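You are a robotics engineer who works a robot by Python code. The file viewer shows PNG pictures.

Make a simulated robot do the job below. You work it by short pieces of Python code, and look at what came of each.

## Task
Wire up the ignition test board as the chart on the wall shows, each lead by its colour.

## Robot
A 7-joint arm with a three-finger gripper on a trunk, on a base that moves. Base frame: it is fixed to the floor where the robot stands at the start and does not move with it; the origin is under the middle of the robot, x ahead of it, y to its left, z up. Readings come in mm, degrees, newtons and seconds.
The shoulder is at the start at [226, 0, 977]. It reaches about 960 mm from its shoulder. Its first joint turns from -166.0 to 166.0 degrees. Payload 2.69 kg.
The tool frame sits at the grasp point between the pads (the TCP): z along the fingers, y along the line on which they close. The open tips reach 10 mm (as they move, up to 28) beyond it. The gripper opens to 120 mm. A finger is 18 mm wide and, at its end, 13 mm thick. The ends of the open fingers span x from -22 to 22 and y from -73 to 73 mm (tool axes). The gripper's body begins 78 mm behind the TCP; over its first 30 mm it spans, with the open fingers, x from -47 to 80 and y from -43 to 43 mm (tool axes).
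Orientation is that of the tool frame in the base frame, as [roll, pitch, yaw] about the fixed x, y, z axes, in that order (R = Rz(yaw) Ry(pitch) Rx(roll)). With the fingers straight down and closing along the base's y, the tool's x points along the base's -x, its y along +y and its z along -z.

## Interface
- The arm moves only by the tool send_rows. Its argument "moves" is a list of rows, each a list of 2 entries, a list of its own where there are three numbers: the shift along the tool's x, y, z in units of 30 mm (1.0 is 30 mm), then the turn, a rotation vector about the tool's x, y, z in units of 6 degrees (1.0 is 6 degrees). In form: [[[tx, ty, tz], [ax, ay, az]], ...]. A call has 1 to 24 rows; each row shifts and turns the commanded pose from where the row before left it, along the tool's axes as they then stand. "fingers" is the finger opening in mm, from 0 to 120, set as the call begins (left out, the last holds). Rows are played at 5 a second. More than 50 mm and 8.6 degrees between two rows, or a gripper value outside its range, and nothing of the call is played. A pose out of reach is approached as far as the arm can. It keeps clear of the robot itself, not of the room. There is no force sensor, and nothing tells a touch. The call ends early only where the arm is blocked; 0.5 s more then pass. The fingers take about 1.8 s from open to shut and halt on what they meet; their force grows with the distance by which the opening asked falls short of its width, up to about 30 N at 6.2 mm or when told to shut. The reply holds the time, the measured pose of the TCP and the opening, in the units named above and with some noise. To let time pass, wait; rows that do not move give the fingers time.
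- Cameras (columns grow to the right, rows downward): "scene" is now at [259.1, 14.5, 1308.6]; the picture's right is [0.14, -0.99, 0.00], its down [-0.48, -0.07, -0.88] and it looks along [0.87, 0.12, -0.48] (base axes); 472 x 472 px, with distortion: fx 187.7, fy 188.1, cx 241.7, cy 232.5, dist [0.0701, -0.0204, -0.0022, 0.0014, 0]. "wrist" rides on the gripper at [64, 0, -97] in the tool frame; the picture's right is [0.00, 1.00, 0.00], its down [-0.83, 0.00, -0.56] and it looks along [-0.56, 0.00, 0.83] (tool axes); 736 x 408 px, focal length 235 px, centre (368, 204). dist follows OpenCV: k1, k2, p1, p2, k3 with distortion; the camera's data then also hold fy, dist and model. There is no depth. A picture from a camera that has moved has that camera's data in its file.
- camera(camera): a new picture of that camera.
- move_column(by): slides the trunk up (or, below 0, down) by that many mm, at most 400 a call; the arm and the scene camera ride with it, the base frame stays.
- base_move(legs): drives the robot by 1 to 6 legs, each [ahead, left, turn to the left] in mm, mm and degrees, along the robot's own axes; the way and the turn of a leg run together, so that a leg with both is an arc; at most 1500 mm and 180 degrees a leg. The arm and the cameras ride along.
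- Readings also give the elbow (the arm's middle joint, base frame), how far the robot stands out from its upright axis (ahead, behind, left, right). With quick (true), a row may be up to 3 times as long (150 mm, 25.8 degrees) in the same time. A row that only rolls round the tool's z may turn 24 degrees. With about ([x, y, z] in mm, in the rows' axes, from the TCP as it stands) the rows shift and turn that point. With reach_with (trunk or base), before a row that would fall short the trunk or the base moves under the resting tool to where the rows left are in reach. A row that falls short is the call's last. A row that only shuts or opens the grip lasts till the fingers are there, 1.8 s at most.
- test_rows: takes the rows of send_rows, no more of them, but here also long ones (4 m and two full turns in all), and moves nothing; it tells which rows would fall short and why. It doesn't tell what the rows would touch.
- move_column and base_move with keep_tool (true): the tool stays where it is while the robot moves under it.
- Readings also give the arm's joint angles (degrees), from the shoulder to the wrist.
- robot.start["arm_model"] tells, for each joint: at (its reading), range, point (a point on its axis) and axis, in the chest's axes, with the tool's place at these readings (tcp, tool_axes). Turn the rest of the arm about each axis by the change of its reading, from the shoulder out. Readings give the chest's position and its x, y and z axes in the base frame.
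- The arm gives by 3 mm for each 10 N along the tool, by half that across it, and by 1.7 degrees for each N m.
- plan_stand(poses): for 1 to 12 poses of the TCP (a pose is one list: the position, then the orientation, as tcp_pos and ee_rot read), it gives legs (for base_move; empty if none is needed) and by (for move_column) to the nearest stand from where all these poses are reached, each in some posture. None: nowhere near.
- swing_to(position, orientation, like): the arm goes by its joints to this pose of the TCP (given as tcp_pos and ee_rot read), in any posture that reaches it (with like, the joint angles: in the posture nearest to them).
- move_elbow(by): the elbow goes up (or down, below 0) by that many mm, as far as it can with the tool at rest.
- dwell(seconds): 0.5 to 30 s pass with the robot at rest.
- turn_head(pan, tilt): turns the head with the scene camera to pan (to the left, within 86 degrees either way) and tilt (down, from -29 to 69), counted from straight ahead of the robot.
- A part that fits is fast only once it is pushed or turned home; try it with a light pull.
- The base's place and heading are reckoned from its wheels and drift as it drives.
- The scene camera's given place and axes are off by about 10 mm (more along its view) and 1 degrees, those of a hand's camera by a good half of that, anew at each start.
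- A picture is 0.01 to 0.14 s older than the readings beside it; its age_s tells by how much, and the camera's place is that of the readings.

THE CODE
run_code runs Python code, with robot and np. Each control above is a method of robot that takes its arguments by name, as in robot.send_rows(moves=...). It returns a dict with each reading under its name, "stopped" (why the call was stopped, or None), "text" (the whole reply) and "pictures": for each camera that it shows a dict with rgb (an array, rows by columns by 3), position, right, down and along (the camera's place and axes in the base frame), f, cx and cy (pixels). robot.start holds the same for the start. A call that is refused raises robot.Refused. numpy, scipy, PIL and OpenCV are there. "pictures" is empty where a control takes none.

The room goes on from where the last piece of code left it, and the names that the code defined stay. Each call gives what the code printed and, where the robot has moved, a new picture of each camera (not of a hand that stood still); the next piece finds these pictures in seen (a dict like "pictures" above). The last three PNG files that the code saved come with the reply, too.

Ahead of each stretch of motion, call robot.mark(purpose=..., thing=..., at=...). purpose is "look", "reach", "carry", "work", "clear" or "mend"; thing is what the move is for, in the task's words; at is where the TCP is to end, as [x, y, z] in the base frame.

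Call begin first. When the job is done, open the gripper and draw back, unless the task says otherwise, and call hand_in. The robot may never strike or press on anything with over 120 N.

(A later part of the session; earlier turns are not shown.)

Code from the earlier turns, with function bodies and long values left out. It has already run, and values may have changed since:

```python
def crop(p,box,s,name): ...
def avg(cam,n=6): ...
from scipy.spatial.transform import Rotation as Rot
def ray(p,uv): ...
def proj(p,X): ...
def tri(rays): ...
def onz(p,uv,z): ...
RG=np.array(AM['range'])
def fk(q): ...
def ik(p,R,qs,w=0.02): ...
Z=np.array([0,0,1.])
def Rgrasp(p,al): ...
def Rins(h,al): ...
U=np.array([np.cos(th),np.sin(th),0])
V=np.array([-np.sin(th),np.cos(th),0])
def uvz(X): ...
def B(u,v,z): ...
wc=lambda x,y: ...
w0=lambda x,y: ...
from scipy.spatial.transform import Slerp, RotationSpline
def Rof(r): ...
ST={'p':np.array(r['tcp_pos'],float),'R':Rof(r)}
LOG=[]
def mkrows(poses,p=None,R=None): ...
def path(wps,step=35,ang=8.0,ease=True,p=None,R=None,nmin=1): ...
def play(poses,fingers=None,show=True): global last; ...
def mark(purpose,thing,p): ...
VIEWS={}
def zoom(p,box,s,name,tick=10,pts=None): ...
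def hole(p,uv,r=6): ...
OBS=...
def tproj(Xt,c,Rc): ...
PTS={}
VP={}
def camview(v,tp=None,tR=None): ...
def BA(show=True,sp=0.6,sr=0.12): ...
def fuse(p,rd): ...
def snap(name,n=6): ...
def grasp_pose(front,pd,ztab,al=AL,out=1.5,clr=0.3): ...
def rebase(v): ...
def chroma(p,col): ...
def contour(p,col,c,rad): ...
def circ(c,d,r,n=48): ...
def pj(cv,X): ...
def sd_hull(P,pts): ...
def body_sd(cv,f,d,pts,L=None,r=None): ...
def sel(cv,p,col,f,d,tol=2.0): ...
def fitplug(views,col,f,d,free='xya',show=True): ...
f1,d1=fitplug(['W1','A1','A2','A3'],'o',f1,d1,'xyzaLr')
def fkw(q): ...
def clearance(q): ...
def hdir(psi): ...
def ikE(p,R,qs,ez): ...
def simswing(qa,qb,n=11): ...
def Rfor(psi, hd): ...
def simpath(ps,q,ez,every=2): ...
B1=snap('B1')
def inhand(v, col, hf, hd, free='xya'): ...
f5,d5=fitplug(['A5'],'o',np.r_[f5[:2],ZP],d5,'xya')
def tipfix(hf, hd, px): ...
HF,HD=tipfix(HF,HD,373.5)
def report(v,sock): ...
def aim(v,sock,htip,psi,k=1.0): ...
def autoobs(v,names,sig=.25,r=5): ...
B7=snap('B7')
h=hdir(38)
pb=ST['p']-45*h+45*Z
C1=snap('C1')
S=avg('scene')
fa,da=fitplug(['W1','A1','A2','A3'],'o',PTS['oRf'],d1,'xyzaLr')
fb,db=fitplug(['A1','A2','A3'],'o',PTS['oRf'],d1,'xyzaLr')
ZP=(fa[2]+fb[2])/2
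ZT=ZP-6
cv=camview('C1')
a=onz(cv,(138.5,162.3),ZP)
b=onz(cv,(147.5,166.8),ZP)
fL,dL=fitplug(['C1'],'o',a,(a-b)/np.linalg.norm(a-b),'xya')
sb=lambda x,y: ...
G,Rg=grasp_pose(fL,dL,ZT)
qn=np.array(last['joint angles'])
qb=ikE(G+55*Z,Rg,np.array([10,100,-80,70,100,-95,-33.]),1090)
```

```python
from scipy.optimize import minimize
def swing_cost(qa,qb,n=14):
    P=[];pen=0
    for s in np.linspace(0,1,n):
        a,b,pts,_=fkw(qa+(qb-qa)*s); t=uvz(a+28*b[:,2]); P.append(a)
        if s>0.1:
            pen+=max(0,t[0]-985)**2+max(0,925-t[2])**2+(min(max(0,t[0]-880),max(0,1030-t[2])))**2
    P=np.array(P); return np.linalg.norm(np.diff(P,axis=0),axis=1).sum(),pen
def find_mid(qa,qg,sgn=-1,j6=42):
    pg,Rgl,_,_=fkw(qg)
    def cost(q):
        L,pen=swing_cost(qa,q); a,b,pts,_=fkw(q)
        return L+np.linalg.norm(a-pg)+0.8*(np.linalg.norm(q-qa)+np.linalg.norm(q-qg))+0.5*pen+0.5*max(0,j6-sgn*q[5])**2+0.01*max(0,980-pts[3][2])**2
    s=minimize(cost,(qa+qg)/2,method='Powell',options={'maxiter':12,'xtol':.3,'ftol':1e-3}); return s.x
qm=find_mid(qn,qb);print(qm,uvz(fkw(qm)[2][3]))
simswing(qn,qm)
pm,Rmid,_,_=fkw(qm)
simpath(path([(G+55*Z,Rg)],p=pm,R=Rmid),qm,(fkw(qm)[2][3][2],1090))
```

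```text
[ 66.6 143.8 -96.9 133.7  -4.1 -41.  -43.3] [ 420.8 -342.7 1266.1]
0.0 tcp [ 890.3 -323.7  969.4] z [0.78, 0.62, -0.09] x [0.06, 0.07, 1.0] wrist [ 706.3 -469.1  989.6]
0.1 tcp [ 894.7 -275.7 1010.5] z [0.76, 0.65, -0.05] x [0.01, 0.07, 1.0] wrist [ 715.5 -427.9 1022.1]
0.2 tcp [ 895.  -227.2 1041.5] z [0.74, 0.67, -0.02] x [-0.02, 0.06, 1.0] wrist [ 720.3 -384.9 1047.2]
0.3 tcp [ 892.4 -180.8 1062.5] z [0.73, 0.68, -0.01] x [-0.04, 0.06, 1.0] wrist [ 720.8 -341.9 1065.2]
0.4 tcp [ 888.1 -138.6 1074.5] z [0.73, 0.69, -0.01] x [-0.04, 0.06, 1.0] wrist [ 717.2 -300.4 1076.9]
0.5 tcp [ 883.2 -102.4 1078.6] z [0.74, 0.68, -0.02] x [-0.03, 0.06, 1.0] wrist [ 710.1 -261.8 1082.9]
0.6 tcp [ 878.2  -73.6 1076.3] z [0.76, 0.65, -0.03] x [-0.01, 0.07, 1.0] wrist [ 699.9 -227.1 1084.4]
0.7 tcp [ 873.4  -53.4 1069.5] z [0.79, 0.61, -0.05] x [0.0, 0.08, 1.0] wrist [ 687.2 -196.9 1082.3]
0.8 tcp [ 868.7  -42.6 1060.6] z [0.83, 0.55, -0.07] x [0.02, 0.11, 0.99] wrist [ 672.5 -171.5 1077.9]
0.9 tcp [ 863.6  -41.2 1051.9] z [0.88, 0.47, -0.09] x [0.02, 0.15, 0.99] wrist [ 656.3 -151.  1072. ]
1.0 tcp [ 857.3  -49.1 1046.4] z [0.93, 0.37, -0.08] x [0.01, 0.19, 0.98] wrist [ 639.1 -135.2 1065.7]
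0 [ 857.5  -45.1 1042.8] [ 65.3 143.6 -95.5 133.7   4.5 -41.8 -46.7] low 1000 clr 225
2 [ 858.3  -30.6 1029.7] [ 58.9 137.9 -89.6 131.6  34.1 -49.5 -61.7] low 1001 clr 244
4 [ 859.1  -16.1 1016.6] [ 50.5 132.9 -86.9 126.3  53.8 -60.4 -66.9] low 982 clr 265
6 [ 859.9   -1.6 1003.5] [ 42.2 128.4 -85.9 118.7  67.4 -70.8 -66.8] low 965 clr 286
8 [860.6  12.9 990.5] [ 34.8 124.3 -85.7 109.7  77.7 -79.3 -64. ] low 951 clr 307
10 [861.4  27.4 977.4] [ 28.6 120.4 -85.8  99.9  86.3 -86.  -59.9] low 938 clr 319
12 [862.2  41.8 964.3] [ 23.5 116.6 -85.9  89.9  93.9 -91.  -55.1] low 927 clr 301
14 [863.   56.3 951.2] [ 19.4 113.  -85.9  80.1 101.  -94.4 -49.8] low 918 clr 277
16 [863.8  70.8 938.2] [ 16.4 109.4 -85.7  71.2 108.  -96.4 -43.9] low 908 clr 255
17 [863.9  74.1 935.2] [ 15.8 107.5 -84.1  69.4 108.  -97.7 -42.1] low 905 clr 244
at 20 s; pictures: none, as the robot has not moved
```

```python
def find_mid(qa,qg,sgn=-1,j6=42,x0=None):
    pg,Rgl,_,_=fkw(qg)
    def cost(q):
        L,pen=swing_cost(qa,q); a,b,pts,_=fkw(q)
        lim=np.sum(np.maximum(0,q-(RG[:,1]-14))**2+np.maximum(0,RG[:,0]+14-q)**2)
        ang=np.degrees(Rot.from_matrix(b.T@Rgl).magnitude())
        return L+np.linalg.norm(a-pg)+0.8*(np.linalg.norm(q-qa)+np.linalg.norm(q-qg))+0.5*pen+0.5*max(0,j6-sgn*q[5])**2+5*lim+0.7*ang
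    s=minimize(cost,(qa+qg)/2 if x0 is None else x0,method='BFGS',options={'maxiter':60,'eps':1e-3}); return s.x
qm=find_mid(qn,qb,x0=np.array([60,105,-80,125,30,-50,-50.]));print(qm,uvz(fkw(qm)[2][3]))
simswing(qn,qm)
pm,Rmid,_,_=fkw(qm)
simpath(path([(G+55*Z,Rg)],p=pm,R=Rmid),qm,(fkw(qm)[2][3][2],1090))
```

```text
[ 60.6  68.8 -75.3 129.6  11.1 -41.5 -32.6] [ 498.9 -436.9  856.5]
0.0 tcp [ 890.3 -323.7  969.4] z [0.78, 0.62, -0.09] x [0.06, 0.07, 1.0] wrist [ 706.3 -469.1  989.6]
0.1 tcp [ 894.3 -282.3 1006.4] z [0.76, 0.65, 0.06] x [0.01, -0.11, 0.99] wrist [ 715.4 -434.6  991.9]
0.2 tcp [ 895.2 -247.7 1038.9] z [0.74, 0.65, 0.19] x [-0.0, -0.28, 0.96] wrist [ 721.6 -400.1  993.9]
0.3 tcp [ 894.8 -218.9 1065.6] z [0.72, 0.62, 0.3] x [0.02, -0.44, 0.9] wrist [ 724.8 -365.9  995.6]
0.4 tcp [ 894.7 -194.6 1084.9] z [0.72, 0.58, 0.37] x [0.06, -0.59, 0.81] wrist [ 725.1 -332.2  997.1]
0.5 tcp [ 895.5 -173.  1096.1] z [0.73, 0.54, 0.42] x [0.13, -0.71, 0.69] wrist [ 722.7 -299.2  998.2]
0.6 tcp [ 897.1 -152.1 1098.6] z [0.76, 0.49, 0.42] x [0.2, -0.8, 0.57] wrist [ 717.5 -267.3  999.1]
0.7 tcp [ 898.4 -130.4 1092.3] z [0.8, 0.45, 0.39] x [0.27, -0.86, 0.43] wrist [ 709.8 -236.6  999.7]
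0.8 tcp [ 897.9 -106.9 1077.6] z [0.84, 0.43, 0.33] x [0.34, -0.89, 0.29] wrist [ 699.6 -207.4 1000.1]
0.9 tcp [ 893.7  -81.2 1055.3] z [0.88, 0.42, 0.23] x [0.39, -0.91, 0.16] wrist [ 687.2 -179.9 1000.3]
1.0 tcp [ 884.   -53.7 1026.5] z [0.9, 0.43, 0.11] x [0.42, -0.9, 0.05] wrist [ 672.7 -154.2 1000.3]
0 [ 883.2  -48.3 1022.6] [ 58.7  68.6 -72.9 129.9  17.5 -46.4 -36.9] low 974 clr 124
2 [ 880.1  -28.7 1008.6] [ 52.4  74.1 -67.4 128.4  33.9 -62.2 -39.3] low 982 clr 135
4 [877.   -9.  994.5] [ 45.2  79.5 -63.2 123.   47.8 -75.5 -39. ] low 963 clr 129
6 [873.9  10.7 980.5] [ 38.3  85.1 -61.5 114.3  60.5 -85.4 -37.8] low 945 clr 137
8 [870.8  30.3 966.5] [ 31.7  90.9 -63.  103.   72.9 -92.1 -36.8] low 930 clr 161
10 [867.7  50.  952.4] [ 25.2  97.1 -68.   89.5  86.  -96.3 -37.2] low 917 clr 192
12 [864.6  69.6 938.4] [ 17.6 103.9 -78.   73.4 101.3 -99.  -40.3] low 907 clr 226
13 [863.9  74.1 935.2] [ 15.8 107.5 -84.1  69.4 108.  -97.7 -42.1] low 905 clr 244
at 20 s; pictures: none, as the robot has not moved
```

```python
for qm in ([56,104,-88,126,25,-48,-50],[52,106,-88,122,40,-52,-55]):
    qm=np.array(qm,float);print(qm,uvz(fkw(qm)[2][3]));simswing(qn,qm,8)
```

```text
[ 56. 104. -88. 126.  25. -48. -50.] [ 527.2 -428.  1066.5]
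0.0 tcp [ 890.3 -323.7  969.4] z [0.78, 0.62, -0.09] x [0.06, 0.07, 1.0] wrist [ 706.3 -469.1  989.6]
0.1 tcp [ 900.2 -254.7 1025.8] z [0.74, 0.67, 0.07] x [-0.01, -0.1, 1.0] wrist [ 725.4 -411.6 1009.2]
0.3 tcp [ 905.8 -195.5 1066.1] z [0.72, 0.67, 0.18] x [0.0, -0.26, 0.96] wrist [ 736.3 -353.2 1023.7]
0.4 tcp [ 911.5 -144.9 1087.3] z [0.73, 0.64, 0.23] x [0.06, -0.4, 0.91] wrist [ 739.2 -295.8 1033.2]
0.6 tcp [ 917.5 -101.2 1087.5] z [0.78, 0.59, 0.21] x [0.16, -0.5, 0.85] wrist [ 734.6 -241.  1038.2]
0.7 tcp [ 920.5  -64.3 1066.8] z [0.84, 0.53, 0.12] x [0.25, -0.56, 0.79] wrist [ 723.4 -190.1 1039.4]
0.9 tcp [ 915.6  -36.5 1027.9] z [0.89, 0.46, -0.04] x [0.34, -0.59, 0.74] wrist [ 706.6 -144.3 1037.4]
1.0 tcp [898.6 -22.  977.3] z [0.91, 0.35, -0.24] x [0.41, -0.58, 0.71] wrist [ 685.2 -104.4 1032.7]
[ 52. 106. -88. 122.  40. -52. -55.] [ 543.4 -409.1 1078.6]
0.0 tcp [ 890.3 -323.7  969.4] z [0.78, 0.62, -0.09] x [0.06, 0.07, 1.0] wrist [ 706.3 -469.1  989.6]
0.1 tcp [ 902.9 -253.2 1030.3] z [0.74, 0.67, 0.09] x [-0.0, -0.12, 0.99] wrist [ 729.1 -410.5 1010. ]
0.3 tcp [ 913.1 -194.4 1072.8] z [0.72, 0.66, 0.2] x [0.02, -0.31, 0.95] wrist [ 743.2 -350.4 1025.7]
0.4 tcp [ 924.9 -144.5 1092.4] z [0.75, 0.62, 0.24] x [0.1, -0.46, 0.88] wrist [ 749.  -290.7 1036.8]
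0.6 tcp [ 936.4 -100.4 1086.9] z [0.81, 0.56, 0.18] x [0.21, -0.55, 0.81] wrist [ 746.8 -233.1 1043.7]
0.7 tcp [ 941.6  -62.  1056.9] z [0.87, 0.5, 0.04] x [0.31, -0.61, 0.73] wrist [ 737.5 -179.  1047.1]
0.9 tcp [ 933.2  -33.  1007.8] z [0.9, 0.41, -0.17] x [0.41, -0.62, 0.67] wrist [ 722.2 -129.6 1047.4]
1.0 tcp [906.3 -19.  949.4] z [0.87, 0.28, -0.41] x [0.49, -0.59, 0.64] wrist [ 701.8  -85.7 1045.1]
at 20 s; pictures: none, as the robot has not moved
```

```python
def swing(q):
    global last
    p,R,_,_=fkw(np.array(q,float)); R=Rot.from_matrix(R).as_matrix()
    last=robot.swing_to(position=[float(x) for x in p],orientation=[float(x) for x in Rot.from_matrix(R).as_euler('xyz',degrees=True)],like=[float(x) for x in q])
    ST['p'],ST['R']=p,R
    print('swing t',last['t'],uvz(last['tcp_pos']),'err',uvz(np.array(last['tcp_pos'])-p),'q',last['joint angles'],'elb',uvz(last['elbow']),last['stopped'])
mark('reach','orange lead, left plug',G)
swing([57,106,-88,128,25,-48,-50])
ps=path([(G+62*Z-25*V,Slerp([0,1],Rot.from_matrix([ST['R'],Rg]))(.8).as_matrix()),(G+30*Z,Rg)],step=25)
t=robot.test_rows(moves=mkrows(ps));print(len(ps),t['text'])
if t.get('every row is in reach') and not last['stopped'] and last['joint angles'][5]<0:
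    play(ps,fingers=22)
    D1=snap('D1');zoom(D1,(290,80,470,260),6,'a.png')
```

```text
swing t 22.3 [885.9 -21.1 979.8] err [-0.7 -0.7  0.2] q [57.2, 105.2, -87.6, 128.2, 25.1, -48.4, -50.9] elb [ 523.5 -430.5 1072.1] None
14 every row is in reach
at 22 s; pictures: scene, wrist
```

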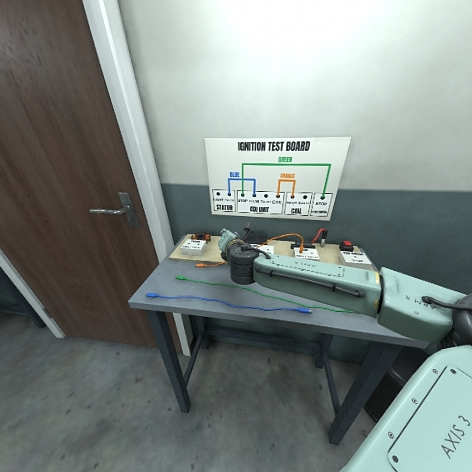

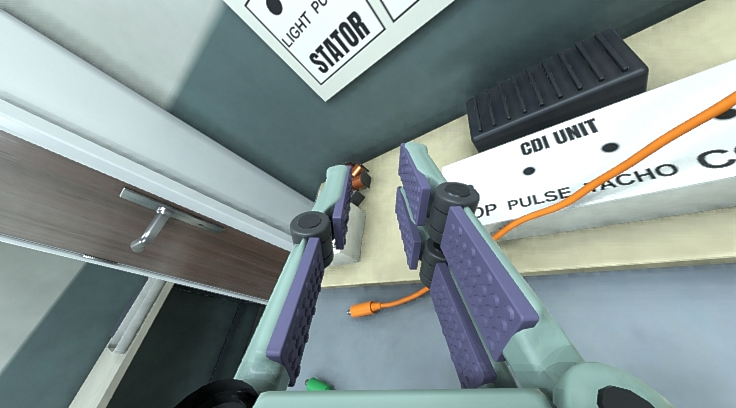

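```python
D0=snap('D0');autoobs('D0',['c2','c3'],r=10);print(OBS['D0']);BA(False,.7,.15)
cv=camview('D0');print(pj(cv,fL))
fL,dL=fitplug(['D0'],'o',fL,dL,'xya');fitplug(['D0','C1'],'o',fL,dL,'xyza')
G,Rg=grasp_pose(fL,dL,ZT)
ps=path([(G+62*Z-25*V,Slerp([0,1],Rot.from_matrix([ST['R'],Rg]))(.8).as_matrix()),(G+24*Z,Rg)],step=25)
play(ps,fingers=22)
D1=snap('D1');zoom(D1,(290,80,470,260),6,'a.png')
```

```text
D0 fused [887.  -21.  979.6] err [ 0.3 -0.6 -0. ] [-0.15, -0.19, -0.03]
skip c2 [531.3 172.9] (np.float64(529.1121662028539), np.float64(171.1123438332643))
skip c3 [611.7 149.9] (np.float64(610.3288393214668), np.float64(147.5807180657835))
{}
cam [0.05, -4.93, 4.15, 0.07, 0.43, 0.1] sd [0.42, 0.41, 0.47, 0.17, 0.15, 0.13] fo [0.2 0.2] zt [ 8.3 26.3 26.3] [0.5 0.7 0.8] cost 17.0
[[355.5 313.1]]
front [861.71, 102.49, 856.11] dir [-0.162, 0.987, 0.0] L 24.9 r 5.9 rms 0.16 mean -0.06 [104]
front [862.17, 106.34, 852.31] dir [-0.167, 0.986, 0.0] L 24.9 r 5.9 rms 0.4 mean 0.15 [107, 54]
t 25.6 uvz [865.4  77.7 905. ] err [-0.5  0.7  0.8] [-0.02, 0.1, 0.08] gap 22.2 q [15.9, 103.6, -83.4, 71.4, 104.4, -96.7, -41.5] elb [ 647.5 -219.5 1062.1] stop None
D1 fused [865.7  78.1 904.2] err [-0.2  1.1 -0.1] [0.0, 0.06, 0.15]
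at 26 s; pictures: scene, wrist, a.png
```

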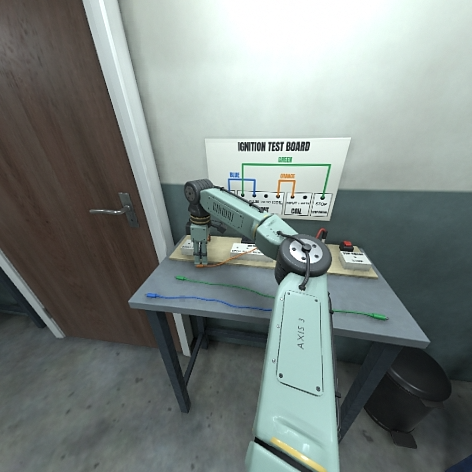

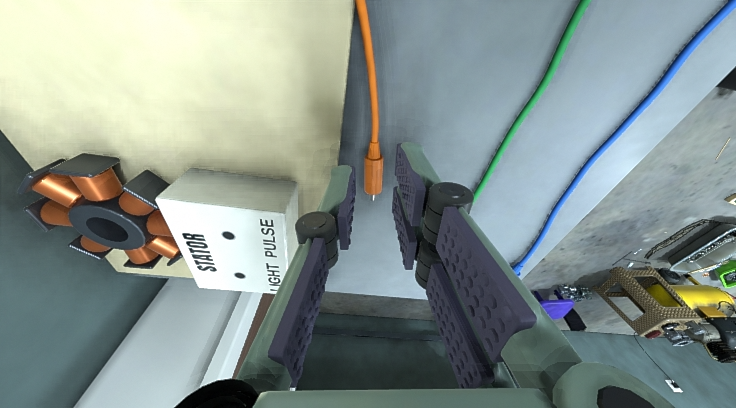

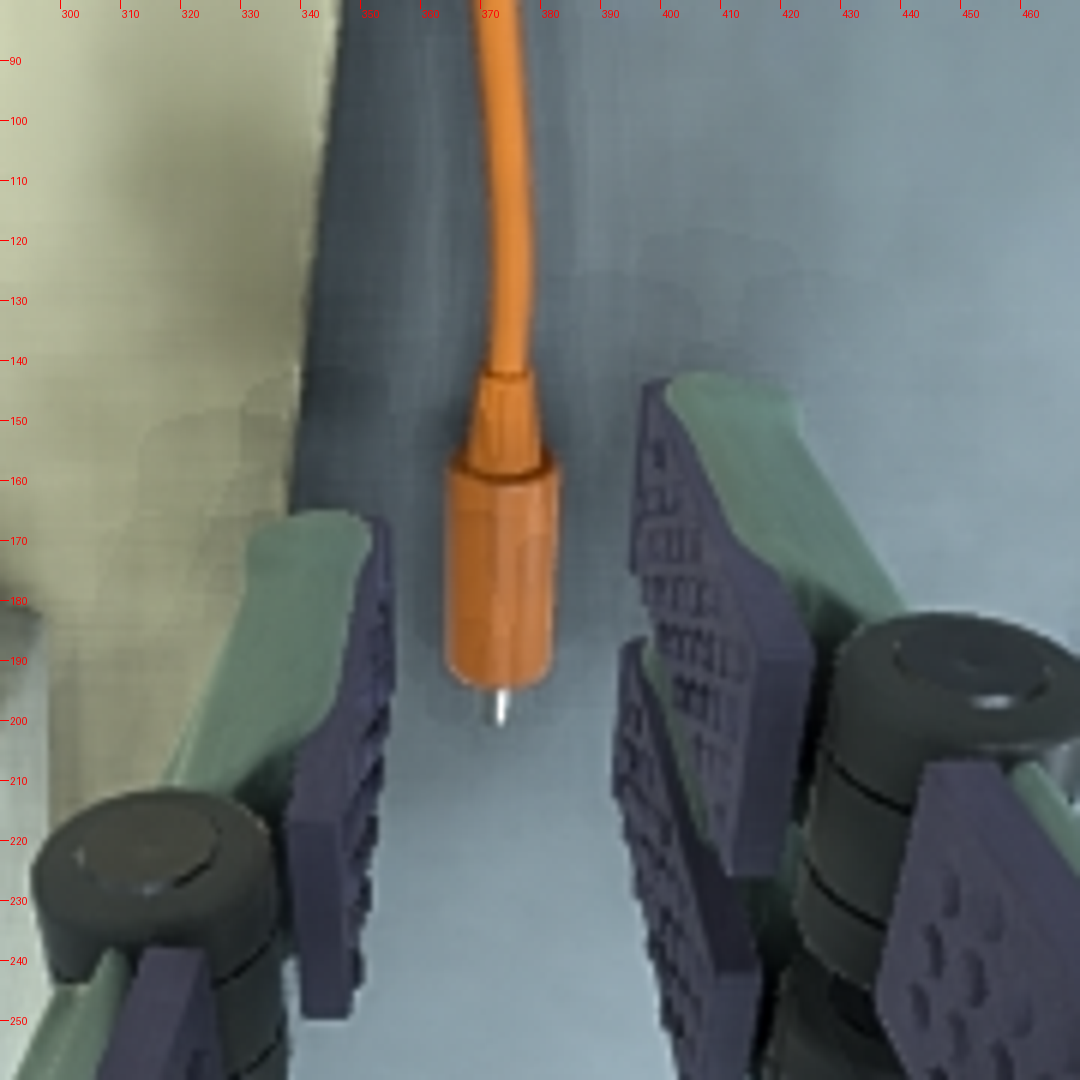

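```python
OBS['D0']={'c2':(*hole(D0,(529,171),9),.3),'c3':(*hole(D0,(610,147.5),13),.3)}
OBS['D1']={'st2':(*hole(D1,(229,235),10),.25),'st1':(*hole(D1,(239,275),9),.25)}
OBS['B1']['st1']=(*hole(B1,(149,115.8),3),.5)
BA(False,.7,.15)
print([(n,uvz(PTS[n])) for n in ['in','c4','c3','c2','st2','st1','stop','oRr']])
for v in ['D0','D1']: print(v,uvz(VP[v][0]),uvz(VP[v][0]-VIEWS[v]['tp']))
fa,da=fitplug(['W1','A1','A2','A3'],'o',PTS['oRf'],d1,'xyzaLr')
fb,db=fitplug(['A1','A2','A3'],'o',PTS['oRf'],d1,'xyzaLr')
ZP=(fa[2]+fb[2])/2; ZT=ZP-6;print('ZP',ZP,'block',PTS['in'][2],'board',PTS['bdFR'][2])
fL[2]=ZP
fitplug(['D0','D1'],'o',fL,dL,'xyza');fitplug(['D1'],'o',fL,dL,'xyza')
fL,dL=fitplug(['D1'],'o',fL,dL,'xya')
cv=camview('D1')
for px in [(346.4,82),(342.5,120),(338.3,165)]: print(uvz(onz(cv,px,PTS['bdFR'][2])))
```

```text
cam [-0.03, -5.19, 4.06, 0.15, 0.53, 0.21] sd [0.4, 0.3, 0.45, 0.15, 0.11, 0.1] fo [0.2 0.3] zt [ 8.3 26.4 26.4] [0.4 0.6 0.7] cost 18.1
[('in', array([ 943.4, -279.9,  894.9])), ('c4', array([ 944. , -159.4,  894.9])), ('c3', array([ 943.9, -119.9,  895.2])), ('c2', array([944.2, -79.8, 895.2])), ('st2', array([944.7, 120. , 895.6])), ('st1', array([942.8, 155.1, 898.6])), ('stop', array([ 941.5, -464.8,  895.6])), ('oRr', array([ 861.1, -306.8,  856.9]))]
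D0 [886.6 -21.  979.3] [-0.4  0.  -0.3]
D1 [865.6  78.1 904.1] [-0.1 -0.  -0.1]
front [860.7, -332.15, 856.53] dir [-0.015, -1.0, 0.0] L 24.9 r 5.83 rms 0.23 mean 0.01 [83, 145, 181, 195]
front [860.72, -332.83, 855.67] dir [-0.015, -1.0, 0.0] L 25.1 r 5.85 rms 0.21 mean -0.01 [145, 181, 195]
ZP 856.1032435351792 block 894.9479324501349 board 860.5262627379241
front [861.56, 101.77, 856.21] dir [-0.159, 0.987, 0.0] L 24.9 r 5.9 rms 0.2 mean -0.07 [104, 176]
front [861.3, 102.88, 854.49] dir [-0.16, 0.987, 0.0] L 24.9 r 5.9 rms 0.11 mean 0.01 [176]
front [861.56, 101.73, 856.1] dir [-0.159, 0.987, 0.0] L 24.9 r 5.9 rms 0.15 mean -0.09 [175]
[887.6  35.7 860.5]
[887.6  55.  860.5]
[887.4  83.5 860.5]
at 26 s; pictures: none, as the robot has not moved
```

```python
print([uvz(VP[v][0]) for v in ('A3','A4','A5')])
ZG=VP['A5'][0][2]
gam=np.radians(4.5); pg=V*np.cos(gam)-U*np.sin(gam)
mid=fL-12*dL; fg=mid+12*pg
G,Rg=grasp_pose(fg,pg,ZT); G[2]=ZG-0.6
print(uvz(G))
err=VP['D1'][0]-ST['p'];print(uvz(err))
Gc=G+(862.8-G@U)*U-0.5*err*[1,1,0]
play([(Gc+19*Z,Slerp([0,1],Rot.from_matrix([ST['R'],Rg]))(.6).as_matrix()),(Gc+13*Z,Rg),(Gc+8*Z-0.3*U,Rg),(Gc+3*Z-1.2*U,Rg),(Gc-1.6*U,Rg)],fingers=19)
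D2=snap('D2');zoom(D2,(310,100,470,250),7,'a.png')
```

```text
[array([ 861.8, -307.7,  879.2]), array([ 861.3, -307. ,  878.9]), array([ 861.8, -307.1,  878.6])]
[864.6  76.1 878. ]
[-0.3  1.1 -0.1]
t 26.8 uvz [860.1  75.  881.3] err [-1.2 -0.5  3.3] [0.1, 0.01, 0.2] gap 18.7 q [17.8, 102.4, -85.1, 75.4, 103.8, -93.7, -35.6] elb [ 648.2 -232.7 1058.9] stop None
D2 fused [860.1  74.8 880.3] err [-1.3 -0.7  2.4] [0.02, 0.05, 0.31]
at 27 s; pictures: scene, wrist, a.png
```

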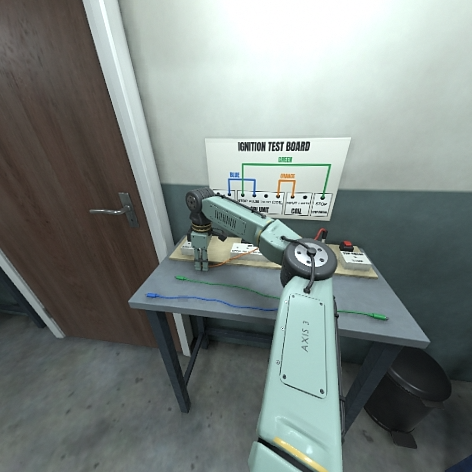

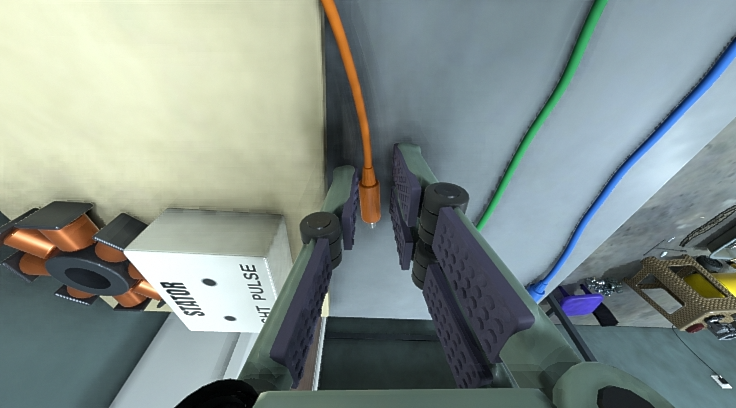

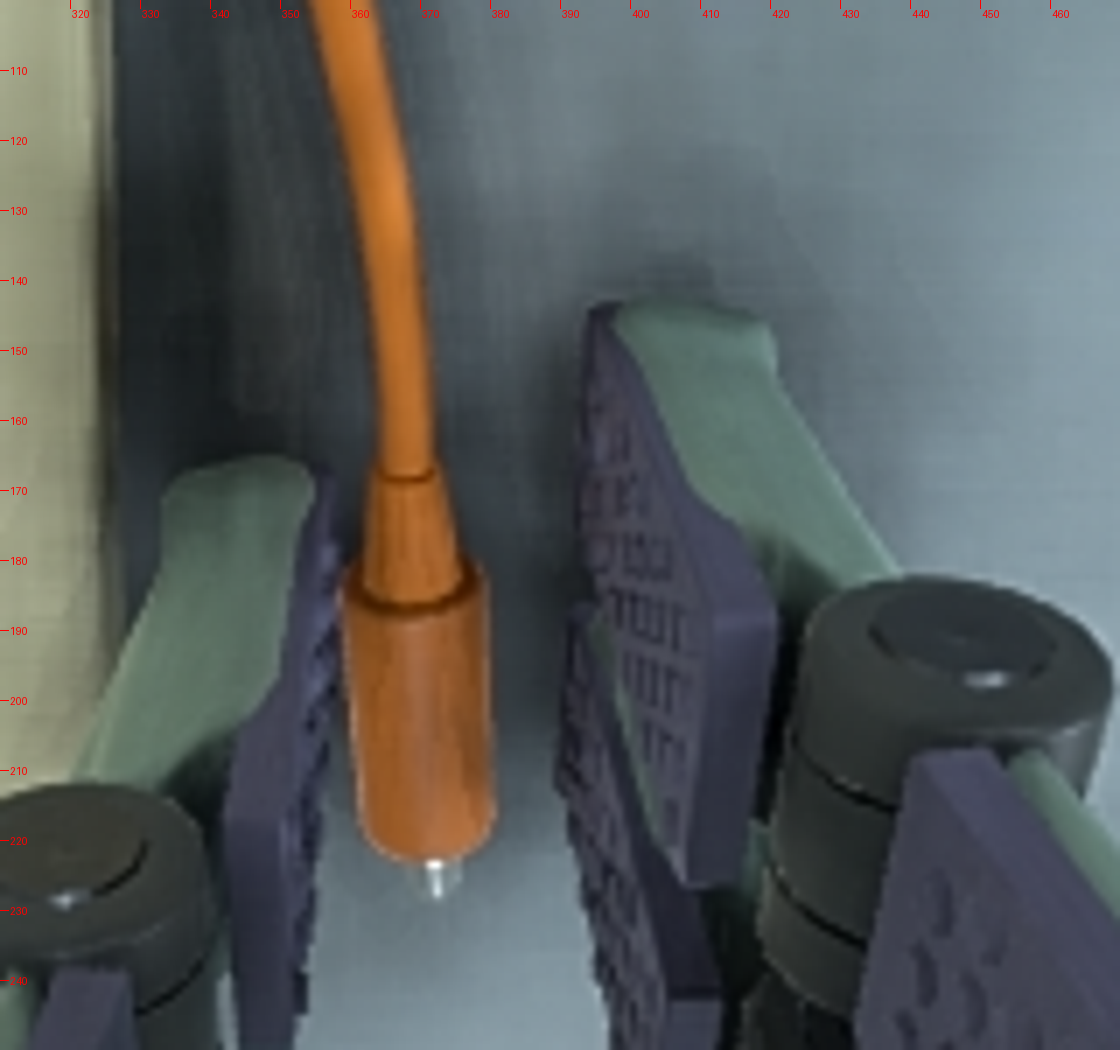

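```python
OBS['D2']={'st2':(*hole(D2,(208.5,282),11),.25),'st1':(*hole(D2,(229.5,318),10),.25)}
BA(False,.7,.15)
print([(n,uvz(PTS[n])) for n in ['st2','st1']])
for v in ['D1','D2','A4','A5']: print(v,uvz(VP[v][0]),uvz(VP[v][0]-VIEWS[v]['tp']))
print(np.round(uvz(np.array([fkw(LOG[-1][2]['joint angles'])[0],fkw(LOG[-2][2]['joint angles'])[0]])),1))
f2,d2=fitplug(['D2'],'o',fL,dL,'xya');fitplug(['D2'],'o',f2,d2,'xyza')
fitplug(['A4'],'o',np.r_[fa[:2],ZP],da,'xyza');fitplug(['A3'],'o',np.r_[fa[:2],ZP],da,'xyza')
tp,tR=VP['D2'];print(tR.T@(f2-tp),tR.T@d2)
```

```text
cam [0.05, -5.28, 4.14, 0.11, 0.56, 0.21] sd [0.39, 0.3, 0.45, 0.15, 0.11, 0.09] fo [0.2 0.3] zt [ 8.3 26.4 26.4] [0.4 0.6 0.7] cost 20.0
[('st2', array([945.1, 121. , 895.1])), ('st1', array([944.1, 159. , 896.4]))]
D1 [865.6  78.3 904.3] [-0.1  0.2  0.1]
D2 [860.2  74.6 880.2] [ 0.1 -0.3 -0.2]
A4 [ 861.4 -307.   878.9] [0.4 0.2 0.1]
A5 [ 861.8 -307.1  878.6] [ 0.3 -0.1  0.3]
[[860.2  74.3 879.1]
 [864.9  77.7 904.1]]
front [859.74, 102.73, 856.1] dir [-0.14, 0.99, 0.0] L 24.9 r 5.9 rms 0.2 mean -0.12 [190]
front [859.62, 103.89, 854.82] dir [-0.139, 0.99, 0.0] L 24.9 r 5.9 rms 0.18 mean -0.0 [190]
front [860.63, -333.57, 854.73] dir [-0.013, -1.0, 0.0] L 24.9 r 5.9 rms 0.14 mean -0.02 [194]
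front [860.63, -333.37, 854.86] dir [-0.017, -1.0, 0.0] L 24.9 r 5.9 rms 0.17 mean -0.02 [196]
[-25.9  -2.   26.4] [-1.   0.1  0.1]
at 27 s; pictures: none, as the robot has not moved
```

```python
play([(ST['p']-1.0*Z+1.9*V+1.2*U,ST['R'])])
play([(ST['p'],ST['R'])],fingers=0)
D3=snap('D3');autoobs('D3',['st1','st2'],r=10);BA(False,.7,.15);print(uvz(VP['D3'][0]))
f3,d3=fitplug(['D3'],'o',f2,pg,'xya');fitplug(['D3'],'o',f3,d3,'xyza')
tp,tR=VP['D3'];HF,HD=tR.T@(f3-tp),tR.T@d3;print(HF,np.round(HD,3).tolist())
zoom(D3,(310,100,470,250),7,'a.png')
```

```text
t 27.5 uvz [863.   75.2 880.1] err [ 0.5 -2.3  3.1] [-0.22, 0.18, 0.02] gap 18.7 q [17.3, 102.4, -85.2, 74.7, 103.8, -94.1, -35.7] elb [ 647.2 -230.6 1058.9] stop None
t 28.2 uvz [861.6  76.5 879.6] err [-1.  -0.9  2.6] [-0.01, 0.1, 0.11] gap 11.9 q [17.4, 102.3, -85.1, 74.8, 103.7, -93.9, -35.6] elb [ 648.5 -228.4 1058.3] stop None
D3 fused [861.8  75.9 879. ] err [-0.7 -1.5  2. ] [0.02, 0.06, 0.25]
cam [0.02, -5.29, 4.16, 0.11, 0.57, 0.21] sd [0.39, 0.29, 0.44, 0.14, 0.11, 0.09] fo [0.2 0.3] zt [ 8.3 26.4 26.4] [0.4 0.6 0.7] cost 20.4
[861.5  76.1 879. ]
front [859.36, 103.29, 856.1] dir [-0.052, 0.999, 0.0] L 24.9 r 5.9 rms 0.19 mean 0.01 [196]
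front [859.38, 103.09, 856.31] dir [-0.053, 0.999, 0.0] L 24.9 r 5.9 rms 0.2 mean 0.0 [197]
[-25.2  -0.2  25.2] [-0.996, -0.031, 0.088]
at 28 s; pictures: scene, wrist, a.png
```

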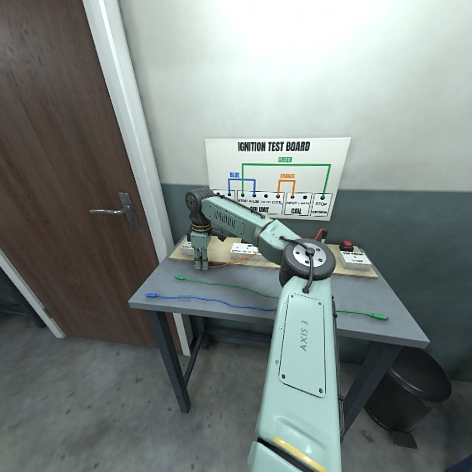

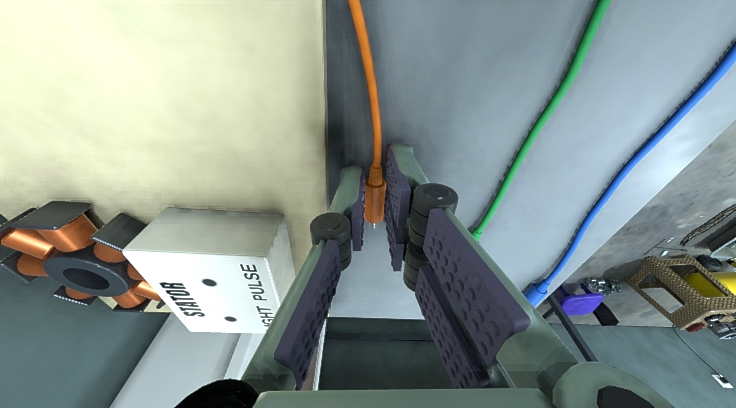

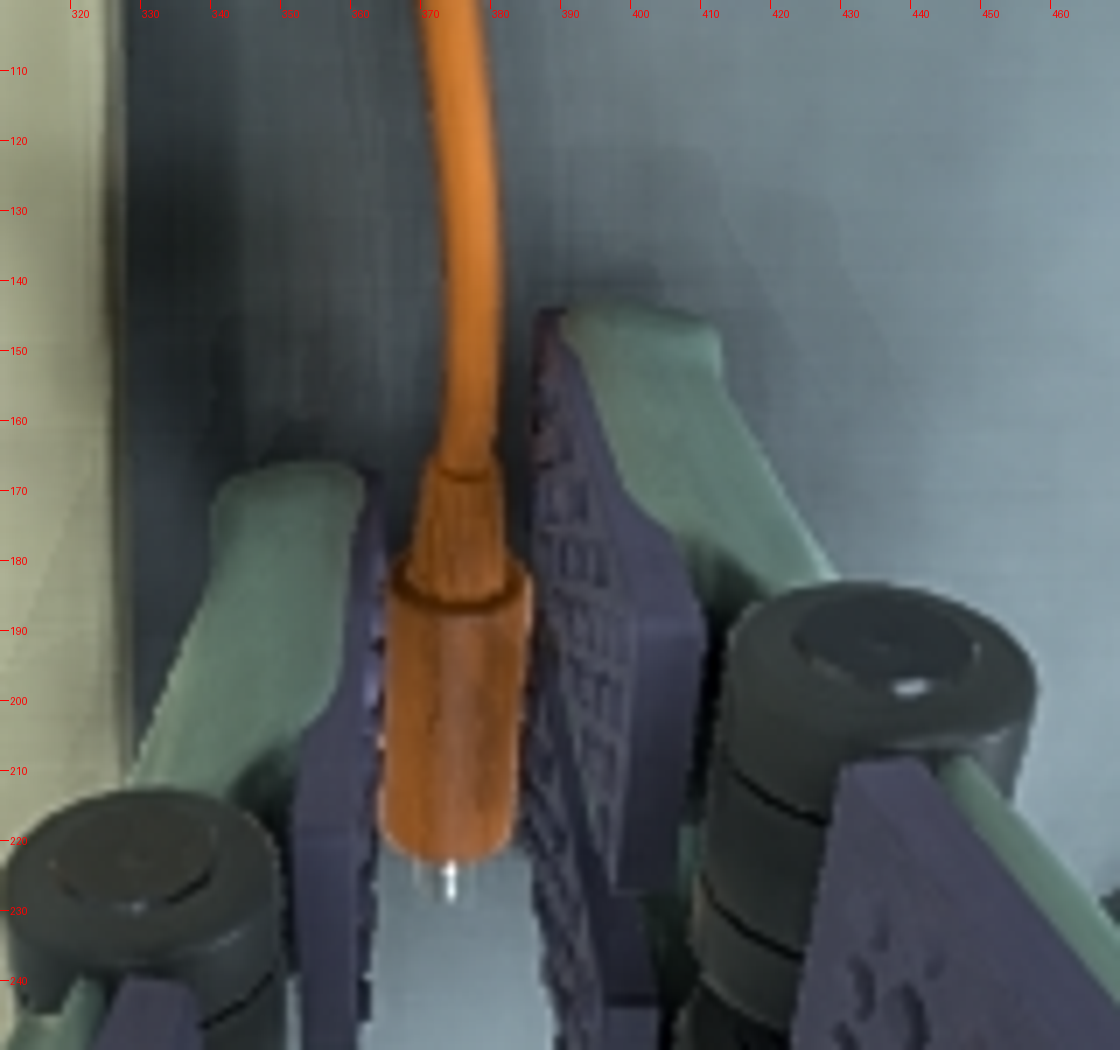

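```python
for v in ['B4','B5','B6','B7']:
    tp,tR=VP[v];print(v,tR.T@(PTS['in']-tp))
f5,d5=fitplug(['A5'],'o',np.r_[f5[:2],ZP],d5,'xya');tp,tR=VP['A5'];print('first plug by table',tR.T@(f5-tp))
def carry(face_wps,Ri,fr,step=28,ang=7.5):
    Rm=Slerp([0,1],Rot.from_matrix([ST['R'],Ri]))
    return path([(w-Rm(f).as_matrix()@HF,Rm(f).as_matrix()) for w,f in zip(face_wps,fr)],step=step,ang=ang)
Ri=Rfor(0,HD);F0=ST['p']+ST['R']@HF
ps=carry([F0+32*Z-3*U,B(885,55,965),B(962,-70,995),B(960,-150,975),PTS['c4']+38*Z],Ri,[0,.25,.7,.95,1])
print(len(ps),robot.test_rows(moves=mkrows(ps))['text'])
simpath(ps,last['joint angles'],(1060,1000))
```

```text
B4 [-27.4  -0.4  25.8]
B5 [-23.8  -0.8  26.2]
B6 [-23.9  -0.8  25.9]
B7 [-23.7  -0.6  25.7]
front [861.06, -332.44, 856.1] dir [-0.049, -0.999, 0.0] L 24.9 r 5.9 rms 0.16 mean -0.09 [198]
first plug by table [-23.4  -0.5  24.5]
19 every row is in reach
0 [860.5  77.8 892.8] [ 16.9 102.5 -83.3  74.  103.2 -95.7 -35.4] low 863 clr 214
2 [864.3  69.  945.3] [  13.8  100.3  -72.    73.5   89.7 -107.9  -40.2] low 915 clr 206
4 [880.8  43.7 988.5] [  12.    98.5  -63.7   75.2   73.  -116.8  -52.7] low 953 clr 199
6 [ 898.9   17.4 1006. ] [  14.2   97.3  -62.3   81.2   61.1 -117.5  -64.7] low 967 clr 193
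8 [ 922.7  -13.1 1018.2] [  19.    96.3  -63.4   87.9   51.5 -113.5  -76.2] low 978 clr 187
10 [ 943.   -45.8 1026. ] [  26.2   95.5  -66.1   95.9   44.1 -105.8  -85.6] low 987 clr 183
12 [ 949.9  -78.2 1028.2] [ 35.5  94.7 -69.9 105.8  37.4 -96.  -92. ] low 992 clr 183
14 [ 945.  -120.4 1019.5] [ 48.2  94.2 -75.5 116.3  29.4 -82.5 -95.9] low 988 clr 197
16 [ 937.5 -152.2  999.7] [ 59.3  93.9 -83.3 123.   17.1 -67.6 -96.2] low 963 clr 179
18 [ 921.3 -158.6  960. ] [ 63.4  93.6 -91.4 127.1   6.1 -63.5 -90.6] low 919 clr 132
at 28 s; pictures: scene, wrist
```

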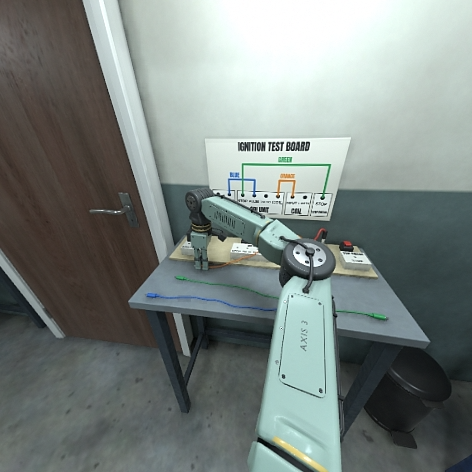

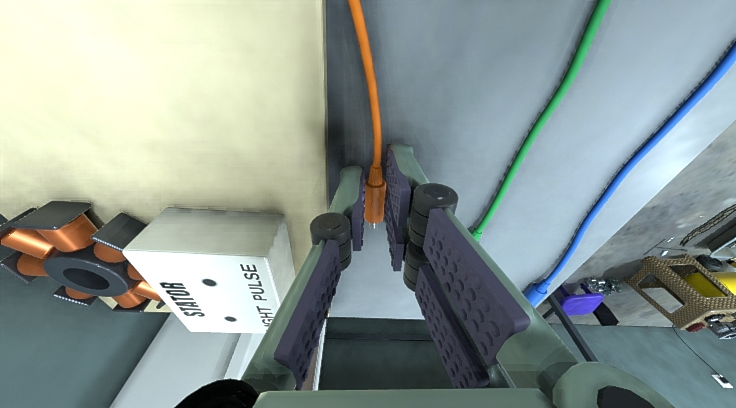

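```python
ZP=855.0;ZT=849.0
f3,d3=fitplug(['D3'],'o',np.r_[f3[:2],ZP],d3,'xya')
tp,tR=VP['D3'];HF,HD=tR.T@(f3-tp),tR.T@d3;print(HF,np.round(HD,3).tolist())
Ri=Rfor(0,HD);F0=ST['p']+ST['R']@HF
ps=carry([F0+32*Z-3*U,B(878,45,950),B(960,-75,985),B(962,-150,970),PTS['c4']+30*Z],Ri,[0,.25,.7,.95,1])
print(len(ps),robot.test_rows(moves=mkrows(ps))['text'])
mark('carry','orange lead, left plug, to CDI UNIT COIL',PTS['c4']-Ri@HF)
play(ps)
E1=snap('E1')
zoom(E1,(290,120,470,300),6,'a.png')
S=avg('scene');crop(S,(135,180,410,330),5,'b.png')
```

```text
front [859.24, 104.29, 855.0] dir [-0.051, 0.999, 0.0] L 24.9 r 5.9 rms 0.19 mean 0.12 [195]
[-26.1  -0.2  26.4] [-0.996, -0.032, 0.088]
19 every row is in reach
t 32.4 uvz [ 918.  -158.8  952.4] err [-2.2 -0.3 -0.6] [-0.03, -0.19, -0.12] gap 11.9 q [63.6, 97.8, -94.5, 127.9, 4.7, -63.5, -85.0] elb [ 495.7 -464.3 1019. ] stop None
E1 fused [ 918.4 -159.1  953. ] err [-1.8 -0.6  0. ] [-0.16, -0.17, -0.08]
at 33 s; pictures: scene, wrist, a.png, b.png
```

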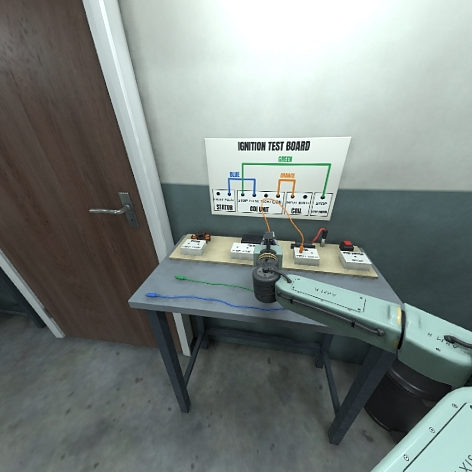

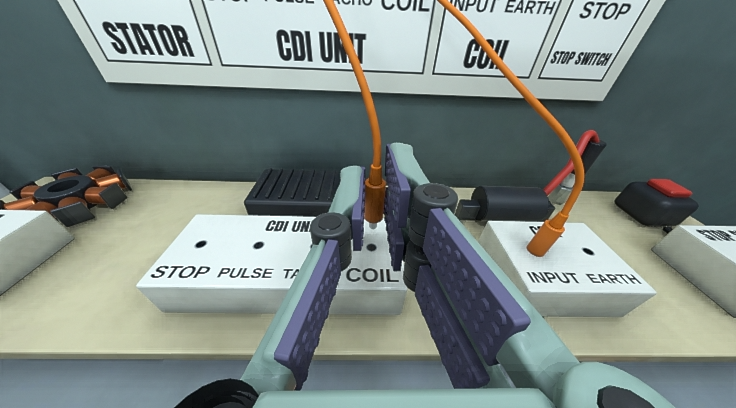

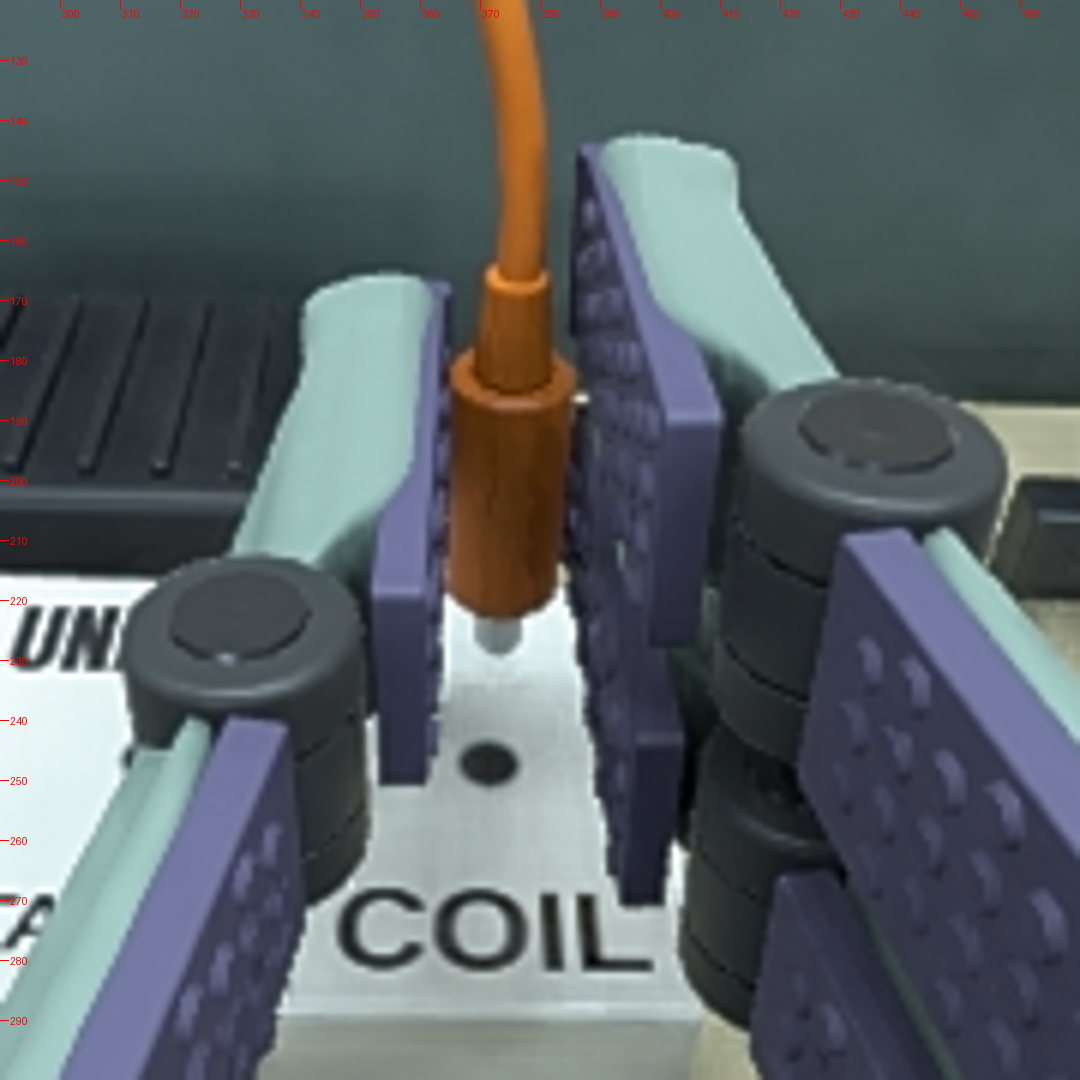

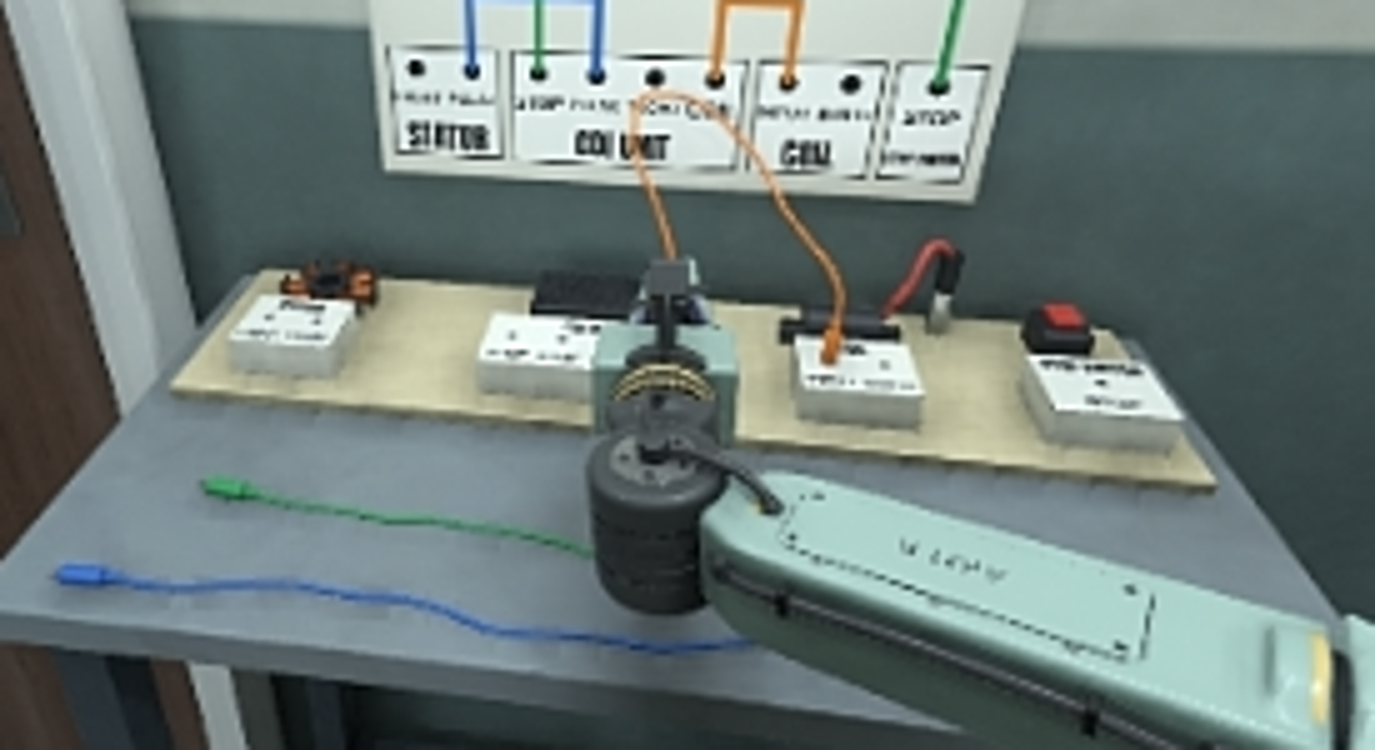

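```python
cv=camview('E1')
OBS['E1']={'c4':(*hole(E1,(371.4,247.3),7),.2),'c2':(*hole(E1,(259,245),8),.2),'c1':(*hole(E1,(201,244),9),.2),'earth':(*hole(E1,(587.5,251.5),9),.25)}
BA(False,.7,.15)
print([(n,uvz(PTS[n])) for n in ['in','earth','c4','c3','c2','c1','st2']])
HF,HD=inhand('E1','o',HF,HD)
HF,HD=tipfix(HF,HD,290+498/6);print(HF,np.round(HD,3).tolist())
report('E1','c4')
a,b,pts,axs=fkw(last['joint angles']);w=pts[5];print(uvz(w))
zoom(S,(235,250,305,320),12,'a.png',pts=proj(S,np.r_[circ(w+50*Z,Z,38,12),circ(w-50*Z,Z,38,12)]))
zoom(E1,(500,205,600,275),12,'b.png',pts=pj(camview('E1'),circ(PTS['in'],Z,6,12)))
```

```text
cam [0.07, -5.25, 4.27, 0.09, 0.55, 0.22] sd [0.37, 0.29, 0.42, 0.14, 0.1, 0.08] fo [0.2 0.3] zt [ 8.4 26.5 26.5] [0.4 0.6 0.7] cost 21.1
[('in', array([ 943.3, -279.9,  894.9])), ('earth', array([ 943.2, -320. ,  894.9])), ('c4', array([ 943.9, -159.7,  895. ])), ('c3', array([ 944. , -119.8,  895. ])), ('c2', array([944.3, -79.7, 894.9])), ('c1', array([944.4, -39.6, 894.8])), ('st2', array([945. , 120.5, 895.3]))]
in hand E1 [-25.25, -0.33, 26.33] [-0.996, -0.035, 0.088] tip px [[372.85, 226.37]]
[-25.2  -0.3  26.3] [-0.996, -0.034, 0.088]
E1 tip-hole uvz [-1.07, -0.0, 20.88] face [-1.1, -0.0, 30.88] axis [0.003, -0.0, -1.0] track err [-1.5 -0.5  0.2]
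[ 682.7 -158.6  974.3]
at 33 s; pictures: a.png, b.png
```

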